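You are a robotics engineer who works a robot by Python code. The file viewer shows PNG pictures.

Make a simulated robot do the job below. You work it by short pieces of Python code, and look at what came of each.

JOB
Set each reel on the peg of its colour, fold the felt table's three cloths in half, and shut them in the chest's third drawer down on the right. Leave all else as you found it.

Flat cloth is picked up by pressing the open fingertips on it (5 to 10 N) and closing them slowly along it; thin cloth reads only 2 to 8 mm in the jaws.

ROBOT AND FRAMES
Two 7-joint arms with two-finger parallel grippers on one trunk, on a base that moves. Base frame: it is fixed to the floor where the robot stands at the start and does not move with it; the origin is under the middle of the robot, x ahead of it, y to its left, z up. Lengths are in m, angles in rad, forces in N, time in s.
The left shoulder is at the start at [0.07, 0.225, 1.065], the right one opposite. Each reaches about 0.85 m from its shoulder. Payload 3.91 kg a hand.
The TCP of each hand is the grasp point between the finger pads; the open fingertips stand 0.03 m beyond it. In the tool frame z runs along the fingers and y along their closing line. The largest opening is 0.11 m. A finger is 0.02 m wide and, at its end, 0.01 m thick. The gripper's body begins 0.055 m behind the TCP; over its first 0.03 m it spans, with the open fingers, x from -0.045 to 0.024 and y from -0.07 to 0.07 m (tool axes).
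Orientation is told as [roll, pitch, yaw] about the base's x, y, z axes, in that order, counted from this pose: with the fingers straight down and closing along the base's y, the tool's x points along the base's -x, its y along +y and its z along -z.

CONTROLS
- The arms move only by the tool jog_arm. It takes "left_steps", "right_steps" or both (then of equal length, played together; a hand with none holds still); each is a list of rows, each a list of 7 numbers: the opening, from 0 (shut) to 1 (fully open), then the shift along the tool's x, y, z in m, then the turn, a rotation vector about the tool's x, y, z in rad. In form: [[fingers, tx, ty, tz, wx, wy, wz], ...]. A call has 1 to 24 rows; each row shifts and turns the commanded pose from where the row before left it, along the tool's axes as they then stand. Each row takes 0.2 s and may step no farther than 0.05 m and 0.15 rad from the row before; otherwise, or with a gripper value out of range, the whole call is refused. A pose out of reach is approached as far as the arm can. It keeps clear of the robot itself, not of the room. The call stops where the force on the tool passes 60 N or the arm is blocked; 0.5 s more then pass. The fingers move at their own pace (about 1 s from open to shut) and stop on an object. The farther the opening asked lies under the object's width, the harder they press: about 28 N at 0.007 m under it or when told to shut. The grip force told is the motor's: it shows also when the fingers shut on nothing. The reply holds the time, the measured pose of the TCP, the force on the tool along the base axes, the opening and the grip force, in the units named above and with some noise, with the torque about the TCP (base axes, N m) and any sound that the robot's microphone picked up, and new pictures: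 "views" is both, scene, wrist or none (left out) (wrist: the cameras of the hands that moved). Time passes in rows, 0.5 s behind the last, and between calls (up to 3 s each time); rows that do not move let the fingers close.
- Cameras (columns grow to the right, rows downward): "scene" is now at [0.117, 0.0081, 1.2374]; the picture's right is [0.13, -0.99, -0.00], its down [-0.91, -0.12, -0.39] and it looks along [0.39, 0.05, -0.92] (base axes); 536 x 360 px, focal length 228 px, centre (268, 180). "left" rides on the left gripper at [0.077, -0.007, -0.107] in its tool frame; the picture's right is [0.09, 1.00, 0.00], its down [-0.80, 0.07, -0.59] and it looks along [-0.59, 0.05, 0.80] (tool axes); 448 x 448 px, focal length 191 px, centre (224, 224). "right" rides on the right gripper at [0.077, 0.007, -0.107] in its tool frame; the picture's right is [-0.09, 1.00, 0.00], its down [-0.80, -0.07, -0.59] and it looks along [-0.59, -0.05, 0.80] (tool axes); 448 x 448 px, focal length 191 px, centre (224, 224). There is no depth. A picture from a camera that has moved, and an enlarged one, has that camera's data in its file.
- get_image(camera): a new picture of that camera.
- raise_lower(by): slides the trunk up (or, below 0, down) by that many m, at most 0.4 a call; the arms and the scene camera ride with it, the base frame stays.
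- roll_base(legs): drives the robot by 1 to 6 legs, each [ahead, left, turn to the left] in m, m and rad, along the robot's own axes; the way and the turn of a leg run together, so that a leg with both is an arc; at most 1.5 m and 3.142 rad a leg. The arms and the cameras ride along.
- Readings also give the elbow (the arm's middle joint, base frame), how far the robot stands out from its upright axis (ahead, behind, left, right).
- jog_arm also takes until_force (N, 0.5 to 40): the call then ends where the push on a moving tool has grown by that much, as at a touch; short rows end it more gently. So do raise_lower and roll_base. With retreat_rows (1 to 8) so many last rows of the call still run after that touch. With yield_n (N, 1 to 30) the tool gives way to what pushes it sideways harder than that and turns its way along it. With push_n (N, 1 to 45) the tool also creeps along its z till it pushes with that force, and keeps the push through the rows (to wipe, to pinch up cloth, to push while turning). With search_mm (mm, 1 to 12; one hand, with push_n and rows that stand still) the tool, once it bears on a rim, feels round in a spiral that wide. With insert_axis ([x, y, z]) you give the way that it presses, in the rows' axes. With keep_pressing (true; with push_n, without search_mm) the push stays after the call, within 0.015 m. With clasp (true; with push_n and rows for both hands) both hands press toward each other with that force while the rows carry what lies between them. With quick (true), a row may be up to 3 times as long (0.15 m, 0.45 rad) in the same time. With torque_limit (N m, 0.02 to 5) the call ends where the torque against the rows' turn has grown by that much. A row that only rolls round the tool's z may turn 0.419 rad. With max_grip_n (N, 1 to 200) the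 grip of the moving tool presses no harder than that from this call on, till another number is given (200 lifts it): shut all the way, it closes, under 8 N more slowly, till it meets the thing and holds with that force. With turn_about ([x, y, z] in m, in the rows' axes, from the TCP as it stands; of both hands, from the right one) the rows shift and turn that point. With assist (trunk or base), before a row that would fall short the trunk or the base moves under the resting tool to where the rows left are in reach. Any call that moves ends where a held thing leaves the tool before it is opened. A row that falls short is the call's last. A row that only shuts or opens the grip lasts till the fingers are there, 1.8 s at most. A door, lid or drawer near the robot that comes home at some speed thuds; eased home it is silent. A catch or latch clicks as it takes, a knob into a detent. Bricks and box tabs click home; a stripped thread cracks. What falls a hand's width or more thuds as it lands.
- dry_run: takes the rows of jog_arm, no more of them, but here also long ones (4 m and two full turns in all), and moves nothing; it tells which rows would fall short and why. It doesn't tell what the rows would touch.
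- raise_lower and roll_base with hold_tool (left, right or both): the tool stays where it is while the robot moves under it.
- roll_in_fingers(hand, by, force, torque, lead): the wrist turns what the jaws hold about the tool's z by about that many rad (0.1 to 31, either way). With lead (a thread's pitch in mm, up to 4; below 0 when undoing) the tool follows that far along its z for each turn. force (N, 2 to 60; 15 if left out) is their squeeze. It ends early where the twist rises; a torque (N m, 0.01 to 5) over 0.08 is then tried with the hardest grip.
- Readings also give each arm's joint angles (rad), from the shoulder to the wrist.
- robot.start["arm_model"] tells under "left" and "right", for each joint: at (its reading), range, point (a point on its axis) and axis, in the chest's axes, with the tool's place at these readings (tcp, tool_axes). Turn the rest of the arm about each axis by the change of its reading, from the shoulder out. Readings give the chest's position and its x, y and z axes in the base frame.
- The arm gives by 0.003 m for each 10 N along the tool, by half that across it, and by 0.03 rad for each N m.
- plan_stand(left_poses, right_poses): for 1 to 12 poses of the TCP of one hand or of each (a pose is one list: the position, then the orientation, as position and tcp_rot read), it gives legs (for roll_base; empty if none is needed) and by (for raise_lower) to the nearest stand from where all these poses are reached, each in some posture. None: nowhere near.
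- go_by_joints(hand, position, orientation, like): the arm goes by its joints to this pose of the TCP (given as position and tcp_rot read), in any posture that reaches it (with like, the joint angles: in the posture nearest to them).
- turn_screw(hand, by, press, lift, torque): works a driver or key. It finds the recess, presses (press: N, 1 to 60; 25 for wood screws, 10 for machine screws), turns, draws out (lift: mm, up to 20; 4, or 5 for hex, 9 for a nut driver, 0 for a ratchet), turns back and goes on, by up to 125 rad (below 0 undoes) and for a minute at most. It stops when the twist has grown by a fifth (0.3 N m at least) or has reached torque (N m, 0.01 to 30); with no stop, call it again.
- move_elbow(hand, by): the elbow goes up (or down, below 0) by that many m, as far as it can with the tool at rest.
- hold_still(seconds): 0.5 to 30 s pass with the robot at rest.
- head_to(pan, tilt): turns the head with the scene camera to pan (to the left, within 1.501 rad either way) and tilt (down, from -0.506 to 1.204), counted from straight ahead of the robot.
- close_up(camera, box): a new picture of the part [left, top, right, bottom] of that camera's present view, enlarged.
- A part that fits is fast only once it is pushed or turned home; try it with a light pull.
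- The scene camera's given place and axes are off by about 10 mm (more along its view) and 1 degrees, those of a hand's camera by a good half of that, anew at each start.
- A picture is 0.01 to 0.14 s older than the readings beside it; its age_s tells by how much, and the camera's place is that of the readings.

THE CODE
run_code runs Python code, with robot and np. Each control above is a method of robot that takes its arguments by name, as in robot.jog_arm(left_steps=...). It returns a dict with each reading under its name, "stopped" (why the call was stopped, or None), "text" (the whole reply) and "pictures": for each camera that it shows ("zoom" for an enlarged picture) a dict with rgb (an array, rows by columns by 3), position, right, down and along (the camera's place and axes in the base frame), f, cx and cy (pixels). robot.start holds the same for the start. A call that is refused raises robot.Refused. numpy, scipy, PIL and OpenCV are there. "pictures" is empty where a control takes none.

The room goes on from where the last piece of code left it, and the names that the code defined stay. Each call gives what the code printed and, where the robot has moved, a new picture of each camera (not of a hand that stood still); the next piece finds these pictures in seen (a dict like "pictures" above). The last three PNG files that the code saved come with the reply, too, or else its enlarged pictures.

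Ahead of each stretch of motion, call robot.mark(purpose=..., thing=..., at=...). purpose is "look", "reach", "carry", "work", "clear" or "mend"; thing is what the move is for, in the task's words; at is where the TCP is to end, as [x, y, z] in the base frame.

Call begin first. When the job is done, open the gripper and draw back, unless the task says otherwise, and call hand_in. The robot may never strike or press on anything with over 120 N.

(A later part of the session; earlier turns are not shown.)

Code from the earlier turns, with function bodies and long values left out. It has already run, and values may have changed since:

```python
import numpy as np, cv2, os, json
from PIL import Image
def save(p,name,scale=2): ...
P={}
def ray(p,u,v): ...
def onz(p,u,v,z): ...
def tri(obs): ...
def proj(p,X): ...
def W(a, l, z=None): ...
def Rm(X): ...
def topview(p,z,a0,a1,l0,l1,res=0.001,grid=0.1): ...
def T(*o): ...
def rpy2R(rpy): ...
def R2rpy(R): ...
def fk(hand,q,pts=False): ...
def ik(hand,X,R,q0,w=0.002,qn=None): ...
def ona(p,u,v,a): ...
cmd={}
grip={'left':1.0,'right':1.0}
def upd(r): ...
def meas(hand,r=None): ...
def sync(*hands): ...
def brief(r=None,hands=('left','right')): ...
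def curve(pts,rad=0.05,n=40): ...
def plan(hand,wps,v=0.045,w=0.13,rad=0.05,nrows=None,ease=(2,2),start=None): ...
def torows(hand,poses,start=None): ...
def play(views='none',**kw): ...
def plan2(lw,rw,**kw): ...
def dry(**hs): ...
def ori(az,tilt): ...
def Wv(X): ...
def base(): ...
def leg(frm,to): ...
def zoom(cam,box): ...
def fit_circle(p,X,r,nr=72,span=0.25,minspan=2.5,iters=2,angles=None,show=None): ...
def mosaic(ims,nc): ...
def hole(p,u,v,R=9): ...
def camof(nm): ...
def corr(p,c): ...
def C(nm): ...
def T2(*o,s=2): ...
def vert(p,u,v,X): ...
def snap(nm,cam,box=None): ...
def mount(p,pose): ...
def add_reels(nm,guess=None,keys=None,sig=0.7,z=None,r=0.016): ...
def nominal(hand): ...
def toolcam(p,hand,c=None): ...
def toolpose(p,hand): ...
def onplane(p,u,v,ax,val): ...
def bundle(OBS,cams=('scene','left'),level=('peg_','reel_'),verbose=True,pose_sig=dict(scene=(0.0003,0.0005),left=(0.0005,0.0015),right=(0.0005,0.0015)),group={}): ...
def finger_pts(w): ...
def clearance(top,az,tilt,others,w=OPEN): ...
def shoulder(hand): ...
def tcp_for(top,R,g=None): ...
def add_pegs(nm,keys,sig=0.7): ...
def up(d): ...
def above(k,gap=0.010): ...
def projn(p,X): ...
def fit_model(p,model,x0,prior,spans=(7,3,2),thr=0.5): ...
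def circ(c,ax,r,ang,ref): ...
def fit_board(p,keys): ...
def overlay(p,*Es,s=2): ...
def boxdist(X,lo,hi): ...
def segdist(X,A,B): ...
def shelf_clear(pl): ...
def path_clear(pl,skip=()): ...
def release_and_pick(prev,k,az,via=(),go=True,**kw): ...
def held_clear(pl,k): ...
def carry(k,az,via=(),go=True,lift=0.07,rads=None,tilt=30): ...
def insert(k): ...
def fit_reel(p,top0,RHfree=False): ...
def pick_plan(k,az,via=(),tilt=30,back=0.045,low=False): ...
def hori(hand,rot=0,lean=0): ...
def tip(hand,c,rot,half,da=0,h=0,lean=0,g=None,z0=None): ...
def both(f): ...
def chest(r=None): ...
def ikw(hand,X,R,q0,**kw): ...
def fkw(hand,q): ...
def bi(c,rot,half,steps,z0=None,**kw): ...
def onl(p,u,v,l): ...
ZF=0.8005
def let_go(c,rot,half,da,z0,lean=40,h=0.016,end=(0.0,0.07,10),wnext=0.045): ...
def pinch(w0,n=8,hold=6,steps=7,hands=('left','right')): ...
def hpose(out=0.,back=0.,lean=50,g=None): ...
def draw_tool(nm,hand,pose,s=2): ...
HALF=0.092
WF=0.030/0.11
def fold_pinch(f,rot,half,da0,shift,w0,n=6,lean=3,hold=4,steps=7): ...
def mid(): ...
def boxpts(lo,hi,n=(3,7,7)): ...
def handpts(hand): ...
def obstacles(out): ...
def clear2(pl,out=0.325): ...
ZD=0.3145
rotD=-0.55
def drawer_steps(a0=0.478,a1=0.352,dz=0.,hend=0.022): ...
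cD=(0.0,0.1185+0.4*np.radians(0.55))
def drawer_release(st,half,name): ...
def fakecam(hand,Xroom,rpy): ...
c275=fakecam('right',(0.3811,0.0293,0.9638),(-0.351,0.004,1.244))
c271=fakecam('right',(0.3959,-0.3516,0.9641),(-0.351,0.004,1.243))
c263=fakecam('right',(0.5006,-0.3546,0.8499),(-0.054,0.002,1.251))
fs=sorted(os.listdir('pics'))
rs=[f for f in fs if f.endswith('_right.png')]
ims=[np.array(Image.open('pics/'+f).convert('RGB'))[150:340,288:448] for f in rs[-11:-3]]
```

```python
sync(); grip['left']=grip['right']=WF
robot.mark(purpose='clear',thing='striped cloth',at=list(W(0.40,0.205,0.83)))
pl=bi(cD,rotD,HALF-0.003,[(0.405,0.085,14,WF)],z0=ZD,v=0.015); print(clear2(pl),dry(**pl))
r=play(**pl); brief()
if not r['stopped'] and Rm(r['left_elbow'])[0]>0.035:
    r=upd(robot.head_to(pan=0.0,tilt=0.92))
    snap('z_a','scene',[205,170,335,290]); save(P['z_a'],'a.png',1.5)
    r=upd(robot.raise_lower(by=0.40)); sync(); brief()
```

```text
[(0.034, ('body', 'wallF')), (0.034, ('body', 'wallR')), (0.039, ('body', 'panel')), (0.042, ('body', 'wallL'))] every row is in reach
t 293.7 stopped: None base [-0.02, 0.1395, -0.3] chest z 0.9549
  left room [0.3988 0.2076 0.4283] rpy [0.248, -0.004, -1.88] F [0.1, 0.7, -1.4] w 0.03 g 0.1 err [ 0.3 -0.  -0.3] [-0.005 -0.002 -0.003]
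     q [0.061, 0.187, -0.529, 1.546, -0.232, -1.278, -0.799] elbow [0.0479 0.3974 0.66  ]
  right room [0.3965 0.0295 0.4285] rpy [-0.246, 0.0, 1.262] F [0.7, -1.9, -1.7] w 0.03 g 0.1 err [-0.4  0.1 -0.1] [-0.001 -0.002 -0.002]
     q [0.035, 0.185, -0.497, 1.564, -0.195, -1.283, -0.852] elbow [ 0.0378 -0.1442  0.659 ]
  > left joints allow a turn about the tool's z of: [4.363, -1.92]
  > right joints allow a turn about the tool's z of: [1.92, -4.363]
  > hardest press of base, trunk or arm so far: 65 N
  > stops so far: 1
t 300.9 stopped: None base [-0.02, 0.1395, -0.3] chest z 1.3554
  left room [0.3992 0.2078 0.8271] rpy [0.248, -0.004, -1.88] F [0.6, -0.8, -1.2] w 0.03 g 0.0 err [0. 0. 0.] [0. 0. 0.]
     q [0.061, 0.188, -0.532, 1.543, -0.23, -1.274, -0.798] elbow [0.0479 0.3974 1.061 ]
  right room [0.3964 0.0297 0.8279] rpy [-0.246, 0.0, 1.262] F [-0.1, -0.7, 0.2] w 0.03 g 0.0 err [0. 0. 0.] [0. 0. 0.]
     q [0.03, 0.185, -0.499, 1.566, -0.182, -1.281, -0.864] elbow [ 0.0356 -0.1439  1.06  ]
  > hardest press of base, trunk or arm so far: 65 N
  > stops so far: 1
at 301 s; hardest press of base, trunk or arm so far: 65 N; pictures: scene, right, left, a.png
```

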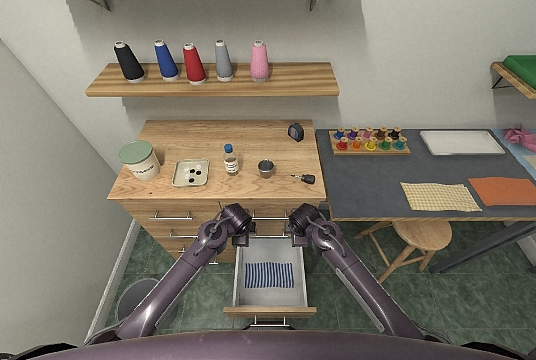

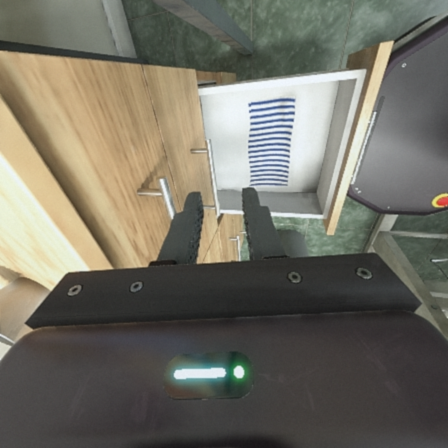

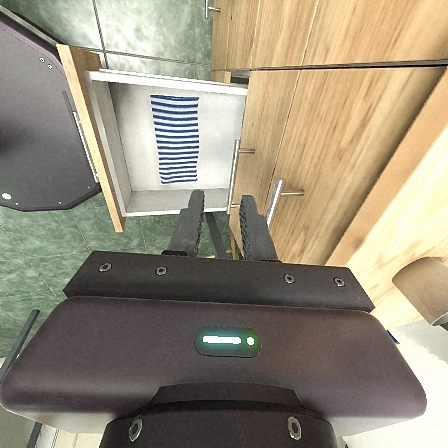

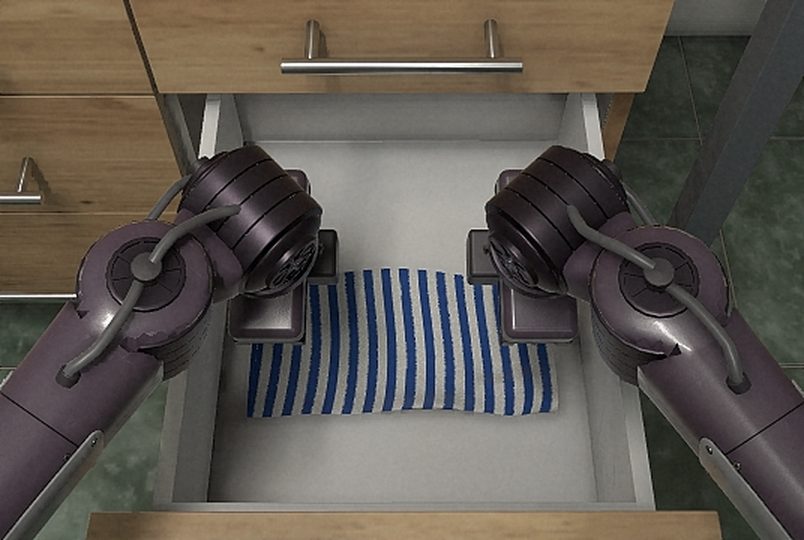

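```python
snap('z_d15','scene',[215,235,325,309]); save(topview(C('z_d15'),ZD+0.003,0.25,0.58,-0.06,0.30,0.0005,0.05),'a.png',1)
snap('z_dl15','left',[120,80,235,195]); save(P['z_dl15'],'b.png',1.5)
fY=(0.486,-0.540); rotY=-2.0
robot.mark(purpose='reach',thing='yellow cloth',at=list(tip('left',fY,rotY,HALF,0.006,0.02,3,z0=ZF)[0]))
pl=bi(cD,rotD,HALF,[(0.415,0.55,10,WF)],z0=ZD,v=0.03); print(dry(**pl))
r=play(**pl); brief()
lg=leg(base(),(-0.045,-0.58,0)); r=upd(robot.roll_base(legs=[lg])); sync(); print(base(),r['stopped'],mid())
snap('z_y16','scene',[205,160,325,240]); save(topview(C('z_y16'),ZF+0.003,0.44,0.68,-0.70,-0.38,0.0004,0.05),'c.png',1)
```

```text
every row is in reach
t 302.9 stopped: None base [-0.02, 0.1395, -0.3] chest z 1.3552
  left room [0.4102 0.2105 0.8955] rpy [0.173, 0.009, -1.875] F [1.6, -1.3, 0.3] w 0.03 g 0.1 err [-0.4  0.3  1.5] [ 0.009 -0.001  0.002]
     q [0.07, 0.058, -0.363, 1.663, -0.342, -1.546, -0.864] elbow [0.0524 0.3621 1.058 ]
  right room [0.4086 0.0264 0.8941] rpy [-0.178, -0.002, 1.265] F [0.1, -0.8, -0.7] w 0.03 g 0.1 err [-0.2  0.1  0.1] [ 0.001 -0.004  0.001]
     q [0.042, 0.059, -0.333, 1.682, -0.295, -1.531, -0.937] elbow [ 0.0419 -0.1095  1.057 ]
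  > left joints allow a turn about the tool's z of: [3.142, -3.665]
  > right joints allow a turn about the tool's z of: [3.491, -3.142]
  > hardest press of base, trunk or arm so far: 65 N
  > stops so far: 1
[-0.0471 -0.5794 -0.0741] None [ 0.4268 -0.5839  0.865 ]
at 307 s; hardest press of base, trunk or arm so far: 65 N; pictures: scene, right, left, a.png, b.png, c.png
```

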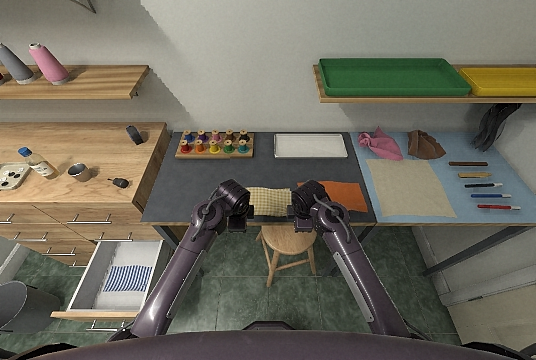

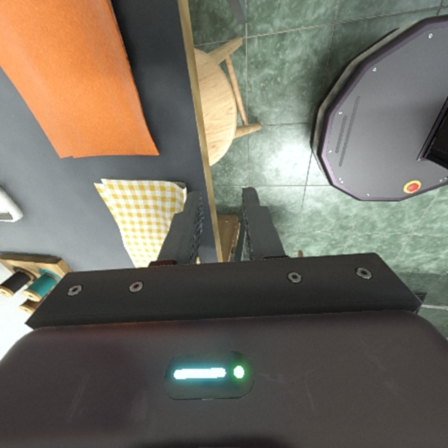

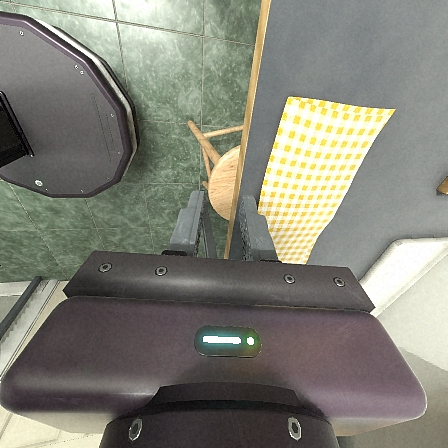

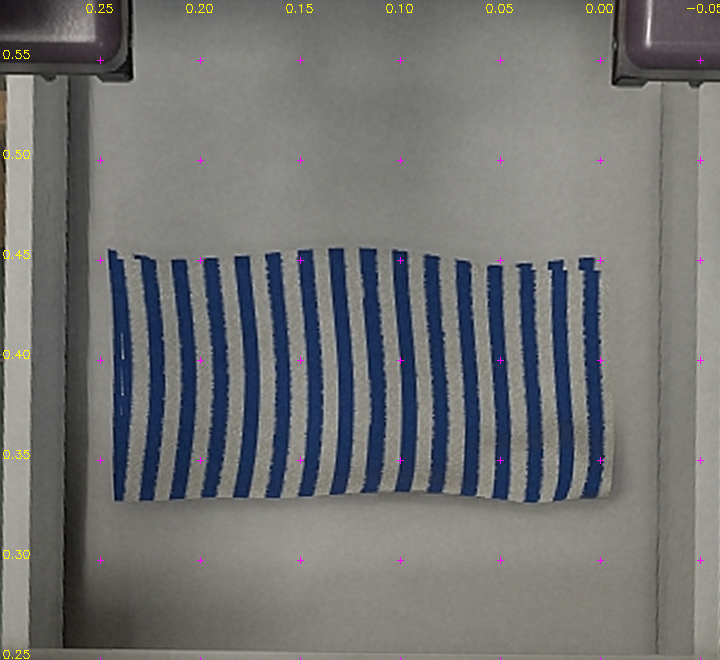

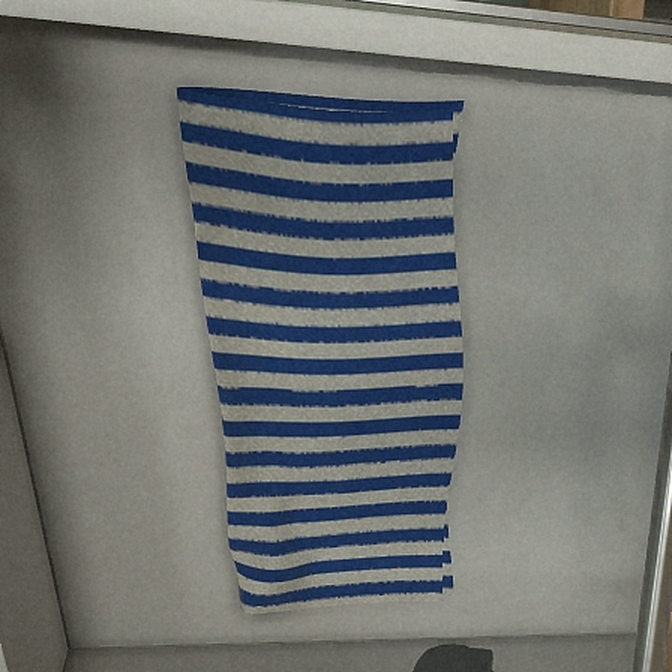

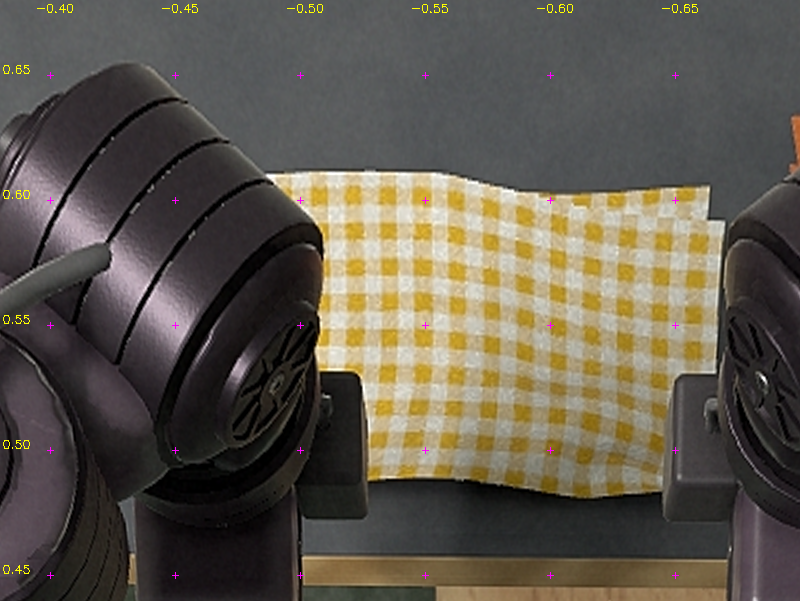

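```python
rotY=-2.5
pl=bi(fY,rotY,HALF,[(-0.005,0.045,4,WF),(0.006,0.02,3,WF)],z0=ZF,rad=0.03,v=0.035,ease=(2,3)); t=dry(**pl); print(len(pl['left']),t)
if 'every row' in t:
    r=play(**pl); brief()
    snap('z_b','left',[144,110,304,270]); snap('z_c','right',[144,110,304,270])
    save(mosaic([P['z_b']['rgb'],P['z_c']['rgb']],2),'b.png',1.3)
```

```text
6 every row is in reach
t 308.9 stopped: None base [-0.2145, -0.5405, -0.298] chest z 1.3552
  left room [ 0.4949 -0.4489  0.8509] rpy [0.056, 0.002, -1.911] F [0.0, -0.4, 0.5] w 0.03 g 0.0 err [ 0.2 -0.7  0.4] [ 0.001 -0.004  0.   ]
     q [0.321, -0.009, -0.182, 1.218, -0.401, -1.468, -1.035] elbow [ 0.1371 -0.3596  1.077 ]
  right room [ 0.4868 -0.6328  0.8509] rpy [-0.054, 0.0, 1.23] F [0.4, -0.5, 0.2] w 0.03 g 0.1 err [ 0.2 -0.8  0.4] [-0.001 -0.002 -0.   ]
     q [0.354, -0.082, -0.353, 1.159, -0.246, -1.463, -0.925] elbow [ 0.1442 -0.7726  1.082 ]
  > left joints allow a turn about the tool's z of: [4.189, -2.094]
  > right joints allow a turn about the tool's z of: [0.873, -4.363]
  > hardest press of base, trunk or arm so far: 65 N
  > stops so far: 1
at 309 s; hardest press of base, trunk or arm so far: 65 N; pictures: scene, right, left, b.png
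```

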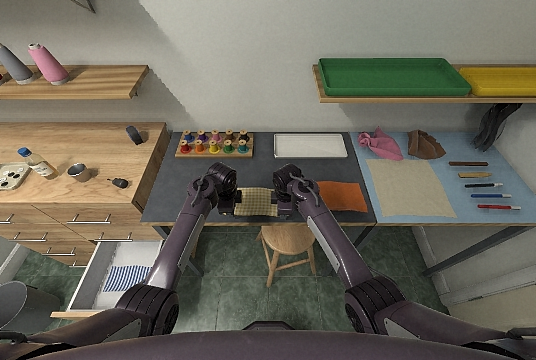

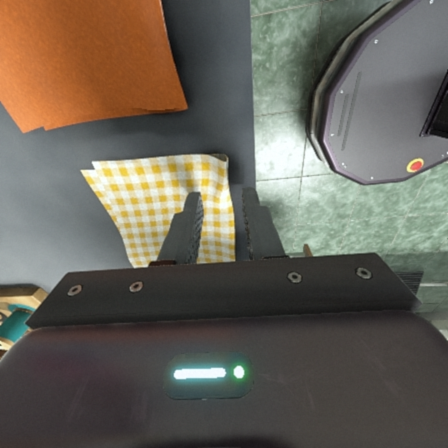

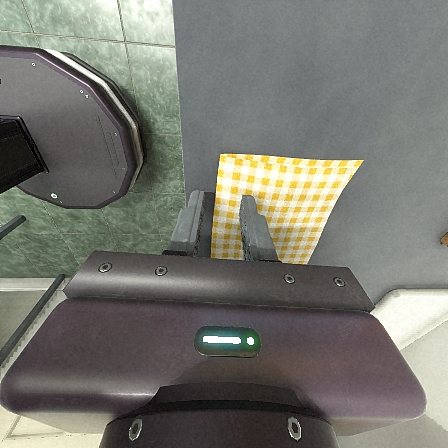

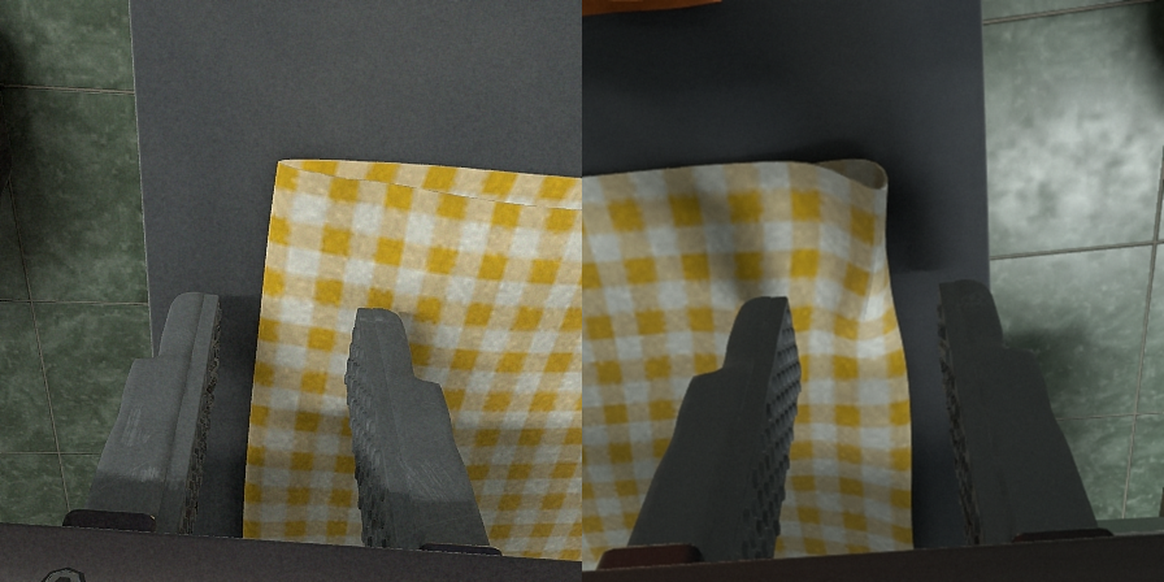

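```python
robot.mark(purpose='work',thing='yellow cloth',at=list(tip('left',fY,rotY,HALF,0.02,0,3,z0=ZF)[0]))
fold_pinch(fY,rotY,HALF,0.0065,0.013,WF)
snap('z_b','left',[164,130,284,250]); snap('z_c','right',[164,130,284,250])
save(mosaic([P['z_b']['rgb'],P['z_c']['rgb']],2),'b.png',1.3)
snap('z_a','scene',[195,160,315,240]); save(P['z_a'],'a.png',1.5)
```

```text
t 313.0 stopped: None base [-0.2145, -0.5405, -0.298] chest z 1.3552
  left room [ 0.5085 -0.4514  0.8316] rpy [0.054, -0.002, -1.915] F [-3.3, 0.6, 5.3] w 0.0022 g 27.3 err [-0.2 -2.5 -2.9] [-0.002 -0.001 -0.004]
     q [0.393, -0.003, -0.209, 1.068, -0.38, -1.386, -1.04] elbow [ 0.1568 -0.3588  1.086 ]
  right room [ 0.5    -0.6332  0.8314] rpy [-0.051, -0.002, 1.232] F [-1.2, 0.4, 4.1] w 0.0043 g 6.2 err [-0.1 -0.5 -3.1] [0.002 0.001 0.002]
     q [0.424, -0.093, -0.354, 1.005, -0.239, -1.382, -0.934] elbow [ 0.1629 -0.769   1.092 ]
  > left joints allow a turn about the tool's z of: [4.014, -1.571]
  > right joints allow a turn about the tool's z of: [0.698, -4.189]
  > hardest press of base, trunk or arm so far: 65 N
  > stops so far: 1
t 314.5 stopped: None base [-0.2144, -0.5405, -0.298] chest z 1.3552
  left room [ 0.5082 -0.4504  0.8337] rpy [0.054, -0.002, -1.913] F [-0.5, -0.8, -0.2] w 0.0022 g 28.3 err [0. 0. 0.] [0. 0. 0.]
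     q [0.382, -0.003, -0.202, 1.091, -0.386, -1.396, -1.038] elbow [ 0.1546 -0.3585  1.084 ]
  right room [ 0.5002 -0.6333  0.8341] rpy [-0.051, 0.0, 1.232] F [3.3, -0.6, 0.9] w 0.0031 g 3.5 err [0. 0. 0.] [0. 0. 0.]
     q [0.415, -0.091, -0.354, 1.03, -0.241, -1.393, -0.93] elbow [ 0.161  -0.7695  1.09  ]
  > left joints allow a turn about the tool's z of: [4.014, -1.745]
  > right joints allow a turn about the tool's z of: [0.698, -4.363]
  > hardest press of base, trunk or arm so far: 65 N
  > stops so far: 1
at 315 s; hardest press of base, trunk or arm so far: 65 N; pictures: scene, right, left, b.png, a.png
```

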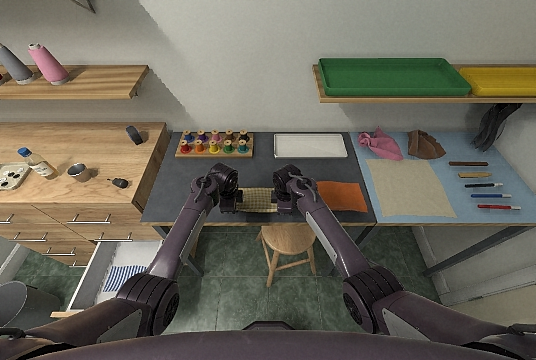

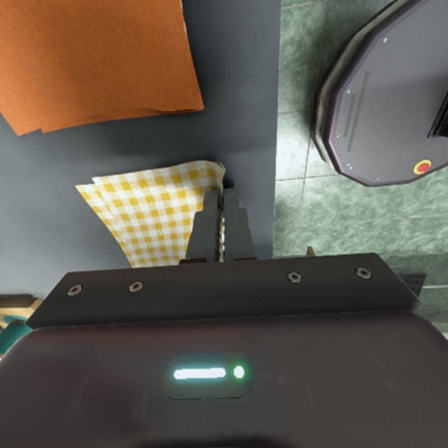

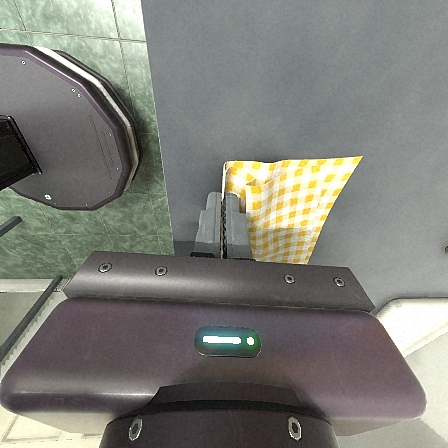

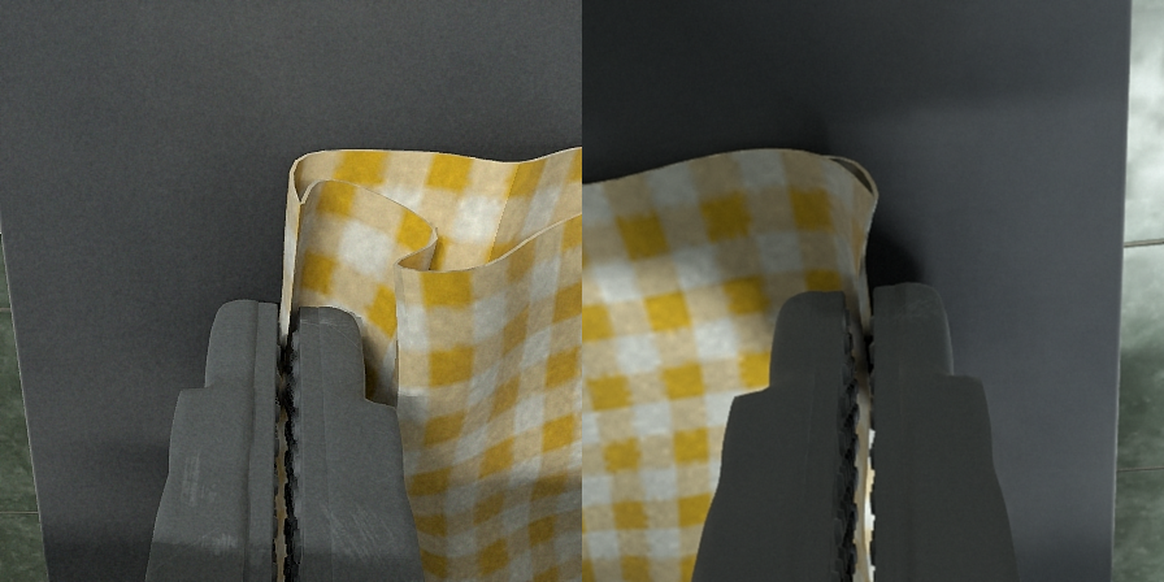

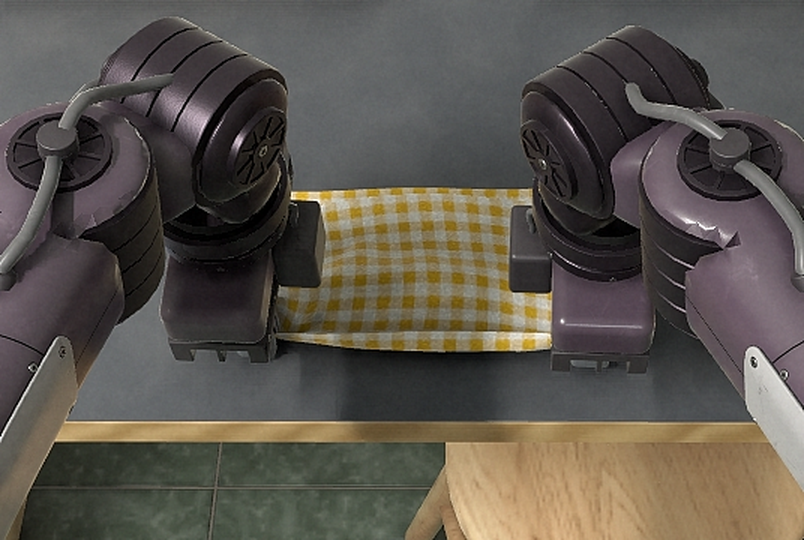

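```python
r=play(max_grip_n=22,**{h:[(cmd[h][0]+up(z),cmd[h][1],0.) for z in (0.001,0.002,0.004,0.007)] for h in ('left','right')}); print(r['left_width'],r['right_width'],r['left_grasp_force'],r['right_grasp_force'])
def lift_carry(f,rot,half,lcen,name):
    wl={h:[tip(h,f,rot,half,0.015,0.10,12,0,ZF),tip(h,(f[0],f[1]+0.3*(lcen-f[1])),rot,half,-0.025,0.135,17,0,ZF),tip(h,(0.415,lcen),rotD,half,0,0.135,20,0,ZF)] for h in ('left','right')}
    pl=plan2(wl['left'],wl['right'],v=0.025,rad=0.04)
    t=dry(**pl); print(len(pl['left']),t)
    if 'every row' in t:
        robot.mark(purpose='carry',thing=name,at=list(W(0.34,0.21,0.37)))
        r=play(max_grip_n=200,**pl); brief()
        snap('z_a','scene',[165,160,295,270]); snap('z_b','left',[134,90,314,270]); snap('z_c','right',[134,90,314,270])
        save(P['z_a'],'a.png',1.5); save(mosaic([P['z_b']['rgb'],P['z_c']['rgb']],2),'b.png',1.3)
if min(r['left_grasp_force'],r['right_grasp_force'])>2.5: lift_carry(fY,rotY,HALF,base()[1]+0.11,'yellow cloth')
```

```text
0.0022 0.0022 28.4 27.8
11 every row is in reach
t 318.6 stopped: None base [-0.2145, -0.5405, -0.298] chest z 1.3552
  left room [ 0.4064 -0.3777  0.964 ] rpy [0.342, -0.002, -1.88] F [-0.8, -3.0, -1.8] w 0.0022 g 27.8 err [ 0.6 -0.5  0.3] [ 0.     0.007 -0.003]
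     q [-0.148, -0.012, 0.054, 2.032, -0.552, -1.534, -1.082] elbow [-0.     -0.3556  1.056 ]
  right room [ 0.4038 -0.5616  0.9633] rpy [-0.349, 0.0, 1.264] F [2.0, -0.2, 0.2] w 0.0022 g 28.1 err [-0.1 -0.2 -0.4] [ 0.  0. -0.]
     q [0.225, 0.12, -0.784, 1.778, -0.173, -1.606, -0.6] elbow [ 0.1039 -0.8257  1.067 ]
  > left joints allow a turn about the tool's z of: [2.618, -5.585]
  > right joints allow a turn about the tool's z of: [4.887, -3.316]
  > hardest press of base, trunk or arm so far: 65 N
  > stops so far: 1
at 319 s; hardest press of base, trunk or arm so far: 65 N; pictures: scene, right, left, a.png, b.png
```

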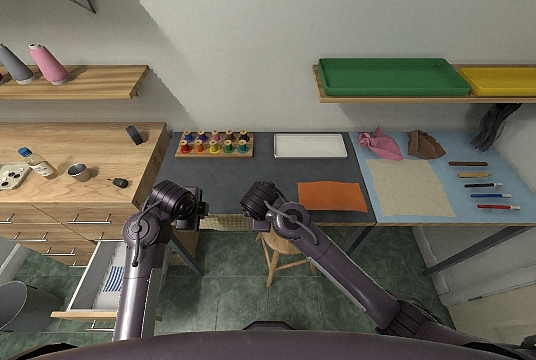

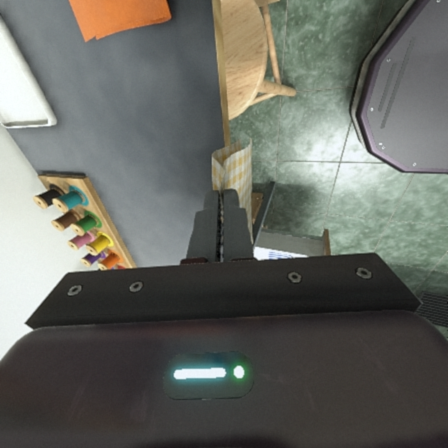

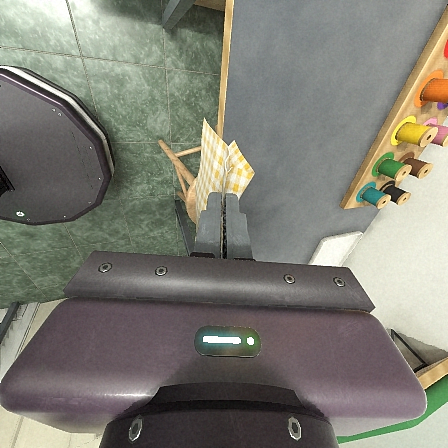

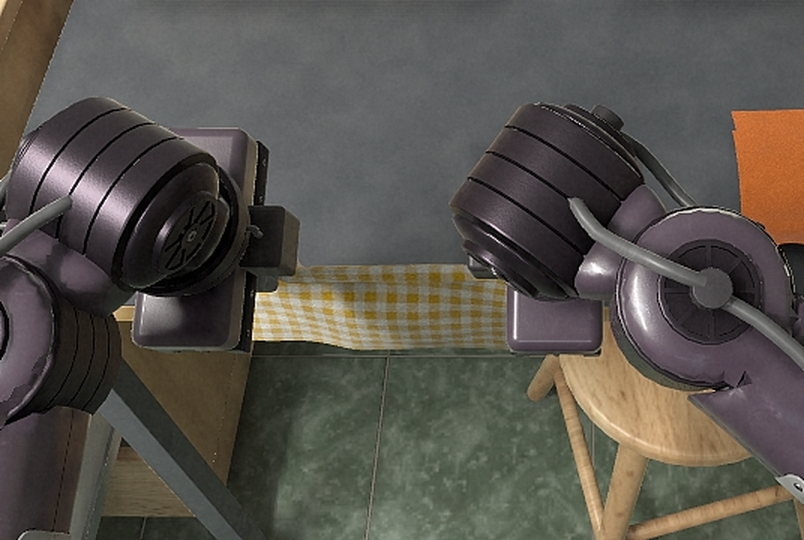

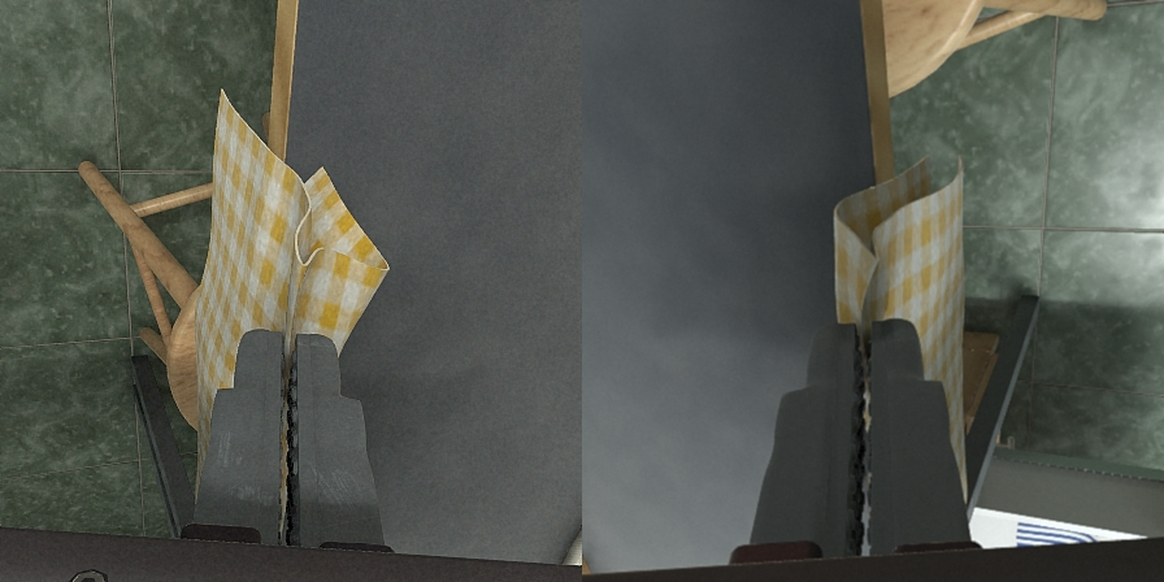

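```python
dl=0.119-mid()[1]
lg=leg(base(),(-0.058,base()[1]+dl,0)); r=upd(robot.roll_base(legs=[lg])); sync(); print(base(),r['stopped'],mid()); brief()
if not r['stopped'] and abs(mid()[1]-0.119)<0.014 and mid()[0]<0.425 and Rm(r['left_elbow'])[1]<0.27:
    r=upd(robot.raise_lower(by=-0.40)); sync(); brief(); print(mid())
```

```text
[-0.0551  0.0115  0.0977] None [0.4043 0.1211 0.9356]
t 323.3 stopped: None base [-0.0493, 0.0271, -0.295] chest z 1.3552
  left room [0.3949 0.2129 0.9646] rpy [0.349, 0.005, -1.869] F [0.1, -2.7, 0.4] w 0.0022 g 27.2 err [0. 0. 0.] [0. 0. 0.]
     q [-0.152, 0.009, 0.037, 2.037, -0.543, -1.527, -1.059] elbow [-0.0129  0.2407  1.056 ]
  right room [0.3931 0.0293 0.963 ] rpy [-0.349, -0.002, 1.267] F [2.4, 1.6, -0.2] w 0.0022 g 28.1 err [0. 0. 0.] [0. 0. 0.]
     q [0.225, 0.12, -0.784, 1.778, -0.173, -1.604, -0.6] elbow [ 0.0938 -0.2348  1.067 ]
  > hardest press of base, trunk or arm so far: 65 N
  > stops so far: 1
t 328.7 stopped: None base [-0.0492, 0.0272, -0.295] chest z 0.9553
  left room [0.3949 0.2136 0.5649] rpy [0.349, 0.004, -1.869] F [-0.3, -0.5, -0.8] w 0.0022 g 27.9 err [0. 0. 0.] [0. 0. 0.]
     q [-0.147, 0.009, 0.038, 2.033, -0.559, -1.529, -1.045] elbow [-0.0111  0.2413  0.656 ]
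  right room [0.3923 0.0309 0.564 ] rpy [-0.349, 0.0, 1.267] F [0.3, -0.4, -0.1] w 0.0022 g 28.0 err [0. 0. 0.] [0. 0. 0.]
     q [0.227, 0.119, -0.782, 1.777, -0.178, -1.607, -0.595] elbow [ 0.0944 -0.2336  0.667 ]
  > hardest press of base, trunk or arm so far: 65 N
  > stops so far: 1
[0.4039 0.1222 0.5363]
at 329 s; hardest press of base, trunk or arm so far: 65 N; pictures: scene, right, left
```

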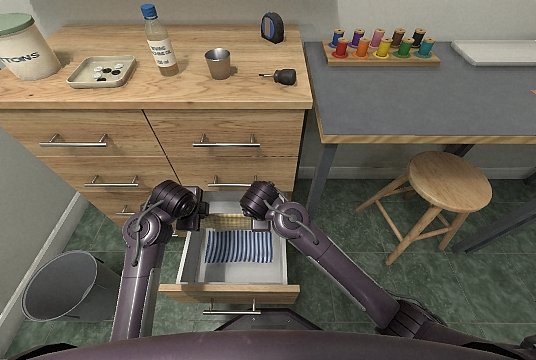

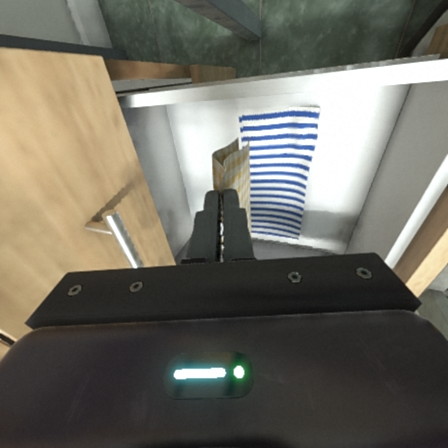

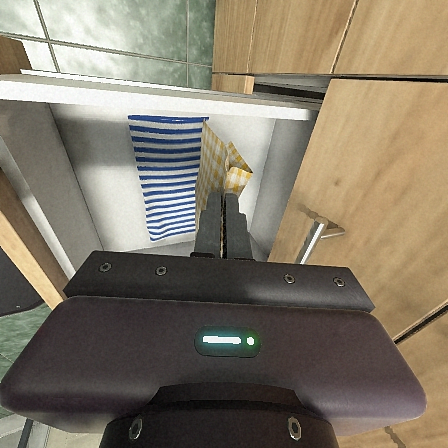

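```python
st=drawer_steps(a0=0.470,a1=0.350,dz=0.003,hend=0.02)
pl=bi(cD,rotD,HALF,st,z0=ZD,v=0.016,rad=0.025); t=dry(**pl); print(clear2(pl),t)
if 'every row' in t:
    robot.mark(purpose='carry',thing='yellow cloth',at=list(tip('left',cD,rotD,HALF,*st[-1],z0=ZD)[0]))
    pl1=bi(cD,rotD,HALF,st[:2],z0=ZD,v=0.022,rad=0.03); print(clear2(pl1))
    r=play(**pl1); brief()
    snap('z_a','scene',[170,170,300,290]); snap('z_b','left',[134,70,314,250]); snap('z_c','right',[134,70,314,250])
    save(P['z_a'],'a.png',1.5); save(mosaic([P['z_b']['rgb'],P['z_c']['rgb']],2),'b.png',1.3)
```

```text
[(0.021, ('cam', 'wallR')), (0.022, ('body', 'h2')), (0.023, ('body', 'wallF')), (0.028, ('cam', 'wallL'))] every row is in reach
[(0.019, ('body', 'h2')), (0.048, ('finger', 'wallR')), (0.049, ('finger', 'h2')), (0.049, ('finger', 'wallL'))]
t 331.2 stopped: None base [-0.0492, 0.0272, -0.295] chest z 0.9552
  left room [0.4538 0.2105 0.4662] rpy [0.595, -0.002, -1.878] F [-1.5, -0.9, -1.4] w 0.0022 g 28.6 err [-0.1  0.6 -0.2] [-0.002 -0.001 -0.001]
     q [-0.058, 0.396, -0.365, 1.693, -0.127, -0.935, -0.949] elbow [0.0153 0.3466 0.675 ]
  right room [0.4527 0.0263 0.466 ] rpy [-0.595, -0.003, 1.262] F [0.3, 2.3, 0.4] w 0.0022 g 28.2 err [ 0.4  0.2 -0.4] [ 0.002 -0.002 -0.002]
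     q [0.473, 0.258, -1.185, 1.433, 0.051, -1.15, -0.405] elbow [ 0.1539 -0.2708  0.697 ]
  > left joints allow a turn about the tool's z of: [4.014, -1.396]
  > right joints allow a turn about the tool's z of: [2.094, -4.712]
  > hardest press of base, trunk or arm so far: 65 N
  > stops so far: 1
at 331 s; hardest press of base, trunk or arm so far: 65 N; pictures: scene, right, left, a.png, b.png
```

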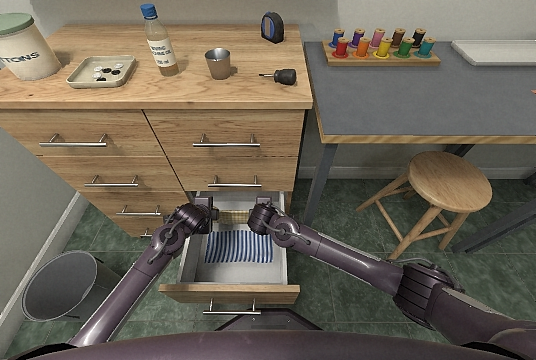

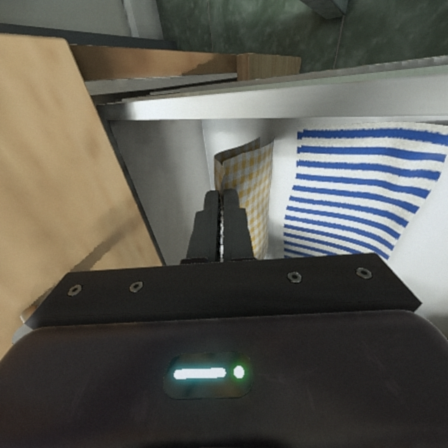

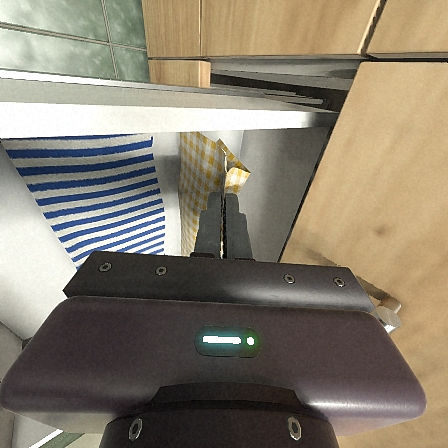

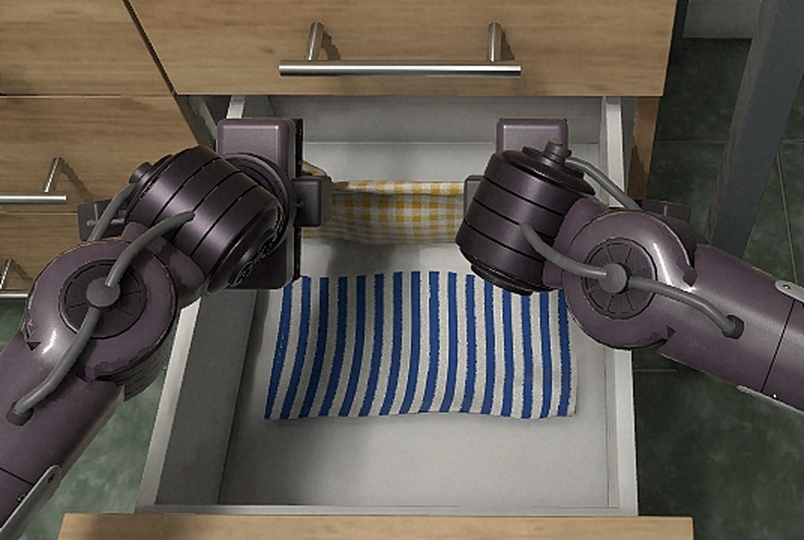

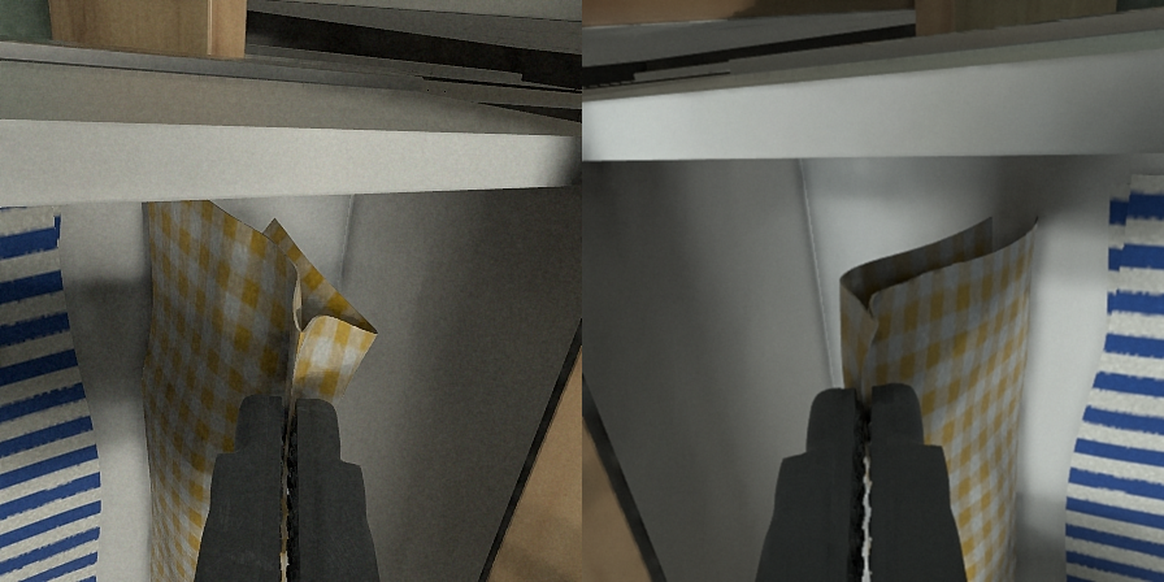

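```python
r=upd(robot.roll_base(legs=[[0.0,-0.08,0.0]],hold_tool='both')); brief(); sync(); print(base(),mid())
pl2=bi(cD,rotD,HALF,st[2:],z0=ZD,v=0.016,rad=0.025); print(clear2(pl2),dry(**pl2))
```

```text
t 334.2 stopped: None base [-0.0755, -0.0503, -0.3] chest z 0.9552
  left room [0.4535 0.2104 0.4657] rpy [0.595, -0.004, -1.878] F [0.1, -2.5, -0.3] w 0.0022 g 28.2 err [-0.4  0.6 -0.7] [-0.004 -0.    -0.001]
     q [-0.115, 0.449, -0.134, 1.67, -0.374, -0.84, -0.888] elbow [0.0018 0.285  0.684 ]
  right room [0.4526 0.0263 0.4654] rpy [-0.593, -0.002, 1.262] F [0.8, -0.8, -0.2] w 0.0022 g 28.2 err [ 0.3  0.2 -1. ] [ 0.002 -0.    -0.002]
     q [0.548, 0.028, -1.272, 1.21, 0.099, -1.169, -0.379] elbow [ 0.1751 -0.2821  0.702 ]
  > hardest press of base, trunk or arm so far: 65 N
  > stops so far: 1
[-0.0575 -0.0702 -0.1887] [0.4698 0.1181 0.4407]
[(0.021, ('cam', 'wallR')), (0.023, ('body', 'wallF')), (0.024, ('body', 'h2')), (0.028, ('cam', 'wallL'))] every row is in reach
at 334 s; hardest press of base, trunk or arm so far: 65 N; pictures: scene
```

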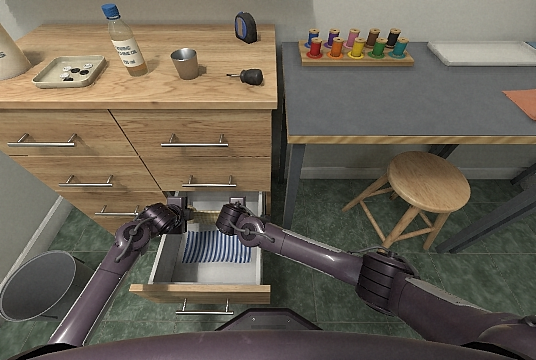

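```python
pl2=bi(cD,rotD,HALF,st[2:],z0=ZD,v=0.016,rad=0.025); n=len(pl2['left'])//2
r=play(**{h:v[:n] for h,v in pl2.items()}); print(Rm(r['left_elbow']),r['stopped'])
if not r['stopped'] and Rm(r['left_elbow'])[1]<0.30:
    r=play(**{h:v[n:] for h,v in pl2.items()}); brief()
snap('z_a','scene',[145,180,275,290]); save(P['z_a'],'a.png',2)
```

```text
[-0.0129  0.2815  0.683 ] None
t 338.6 stopped: None base [-0.0754, -0.0502, -0.3] chest z 0.9554
  left room [0.3442 0.2108 0.3668] rpy [0.248, -0.002, -1.873] F [1.7, -0.6, 1.2] w 0.0022 g 27.9 err [ 0.5 -0.5  0.2] [-0.003 -0.003  0.004]
     q [-0.213, 0.4, -0.117, 1.546, -0.529, -0.946, -0.838] elbow [-0.0267  0.2721  0.68  ]
  right room [0.3426 0.0269 0.3668] rpy [-0.248, 0.0, 1.267] F [1.1, 0.2, -0.1] w 0.0022 g 28.1 err [ 0.7 -0.3  0.2] [-0.001 -0.003  0.003]
     q [0.312, -0.049, -1.1, 1.086, -0.08, -1.157, -0.391] elbow [ 0.1131 -0.2603  0.674 ]
  > left joints allow a turn about the tool's z of: [3.84, -1.92]
  > right joints allow a turn about the tool's z of: [0.698, -4.363]
  > hardest press of base, trunk or arm so far: 65 N
  > stops so far: 1
at 339 s; hardest press of base, trunk or arm so far: 65 N; pictures: scene, right, left, a.png
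```

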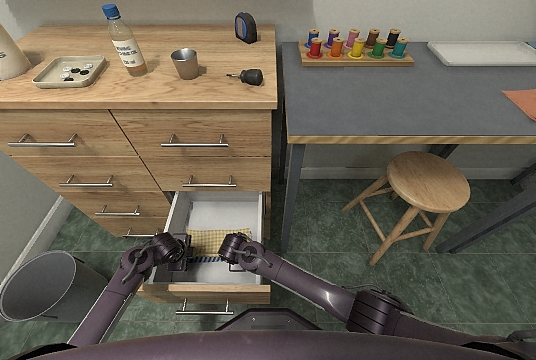

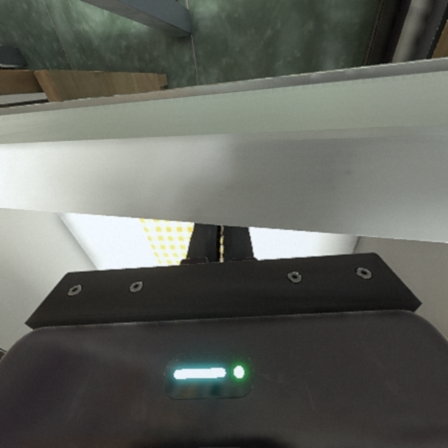

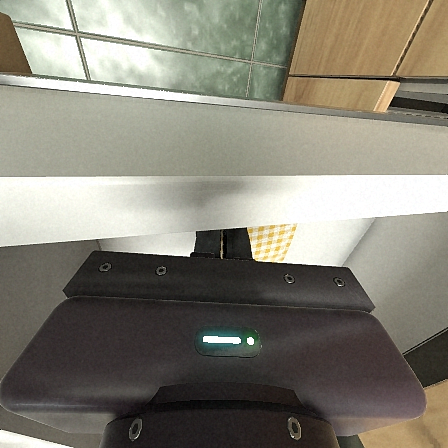

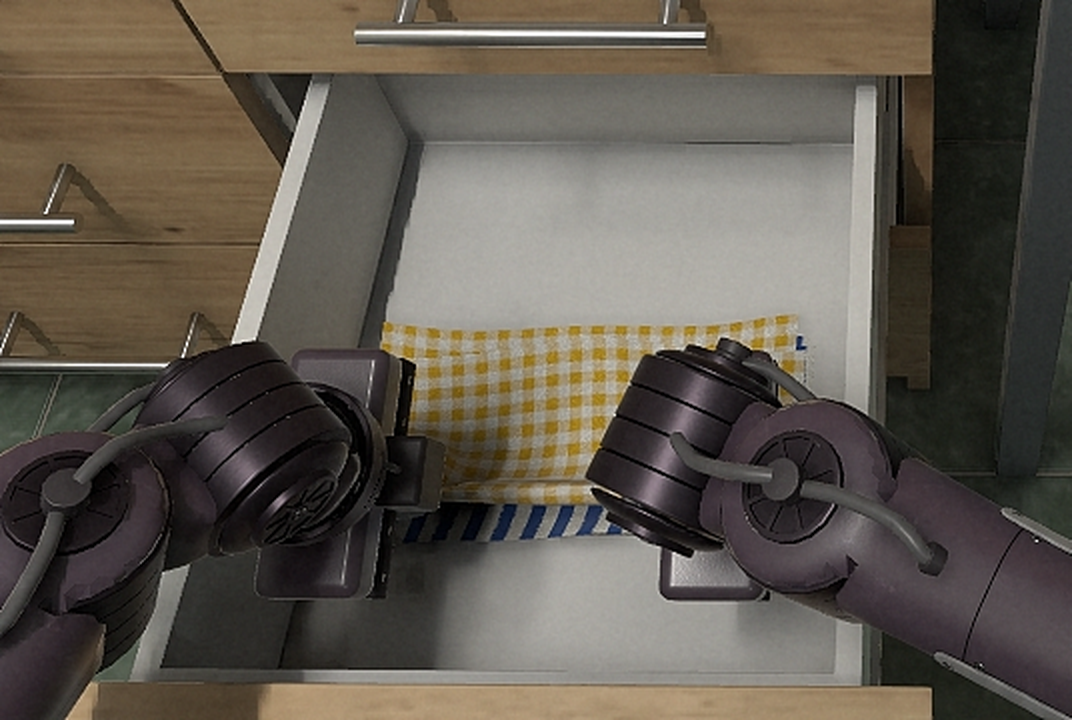

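```python
def drawer_release(st,half,name):
    a1,h,lean,_=st[-1]; g=WF
    robot.mark(purpose='clear',thing=name,at=list(tip('left',cD,rotD,half,0.405,0.485,10,z0=ZD)[0]))
    play(**{k:[tip(k,cD,rotD,half,a1-0.003,h,lean,g,ZD)] for k in ('left','right')})
    pl=bi(cD,rotD,half,[(a1-0.002,h+0.035,lean-2,g),(0.405,0.085,10,g)],z0=ZD,v=0.02,rad=0.02); t=dry(**pl); print(clear2(pl),t)
    if 'every row' not in t: return False
    n=3
    r=play(**{k:v[:n] for k,v in pl.items()}); print(Rm(r['left_elbow']),r['stopped'])
    if r['stopped'] or Rm(r['left_elbow'])[1]>0.295: return False
    r=play(**{k:v[n:] for k,v in pl.items()}); brief()
    return not r['stopped']
if drawer_release(st,HALF,'yellow cloth'):
    r=upd(robot.raise_lower(by=0.40)); sync(); brief()
    snap('z_d17','scene',[170,235,280,309]); save(topview(C('z_d17'),ZD+0.005,0.25,0.58,-0.06,0.30,0.0005,0.05),'a.png',1)
    snap('z_b','left',[110,70,245,205]); snap('z_c','right',[205,70,340,205]); save(mosaic([P['z_b']['rgb'],P['z_c']['rgb']],2),'b.png',1.3)
```

```text
[(0.022, ('body', 'wallF')), (0.026, ('cam', 'wallR')), (0.029, ('body', 'panel')), (0.032, ('body', 'wallL'))] every row is in reach
[-0.0217  0.259   0.675 ] None
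t 342.8 stopped: None base [-0.0754, -0.0502, -0.3] chest z 0.9555
  left room [0.4016 0.2098 0.4294] rpy [0.175, -0.002, -1.876] F [-0.7, -0.5, -1.1] w 0.03 g 0.0 err [ 0.7 -1.   0.4] [-0.002  0.     0.001]
     q [-0.002, 0.253, 0.068, 1.513, -0.881, -1.227, -0.75] elbow [0.0331 0.2339 0.666 ]
  right room [0.4001 0.0266 0.4292] rpy [-0.175, 0.002, 1.265] F [1.0, -0.8, 0.7] w 0.03 g 0.1 err [ 1.2 -0.2  0.2] [-0.002  0.     0.001]
     q [0.398, -0.119, -0.859, 1.089, -0.347, -1.309, -0.367] elbow [ 0.1398 -0.2417  0.688 ]
  > left joints allow a turn about the tool's z of: [3.316, -2.967]
  > right joints allow a turn about the tool's z of: [0.0, -4.538]
  > hardest press of base, trunk or arm so far: 65 N
  > stops so far: 1
t 348.3 stopped: None base [-0.0754, -0.0503, -0.3] chest z 1.355
  left room [0.4028 0.2095 0.8286] rpy [0.175, -0.003, -1.876] F [1.1, 0.0, -1.6] w 0.03 g 0.0 err [0. 0. 0.] [0. 0. 0.]
     q [-0.005, 0.248, 0.07, 1.517, -0.869, -1.229, -0.764] elbow [0.0314 0.2323 1.065 ]
  right room [0.4004 0.0267 0.8284] rpy [-0.176, 0.002, 1.265] F [-0.6, -1.7, 0.1] w 0.03 g 0.1 err [0. 0. 0.] [0. 0. 0.]
     q [0.394, -0.117, -0.86, 1.094, -0.342, -1.309, -0.368] elbow [ 0.1391 -0.2429  1.087 ]
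  > hardest press of base, trunk or arm so far: 65 N
  > stops so far: 1
at 348 s; hardest press of base, trunk or arm so far: 65 N; pictures: scene, right, left, a.png, b.png
```

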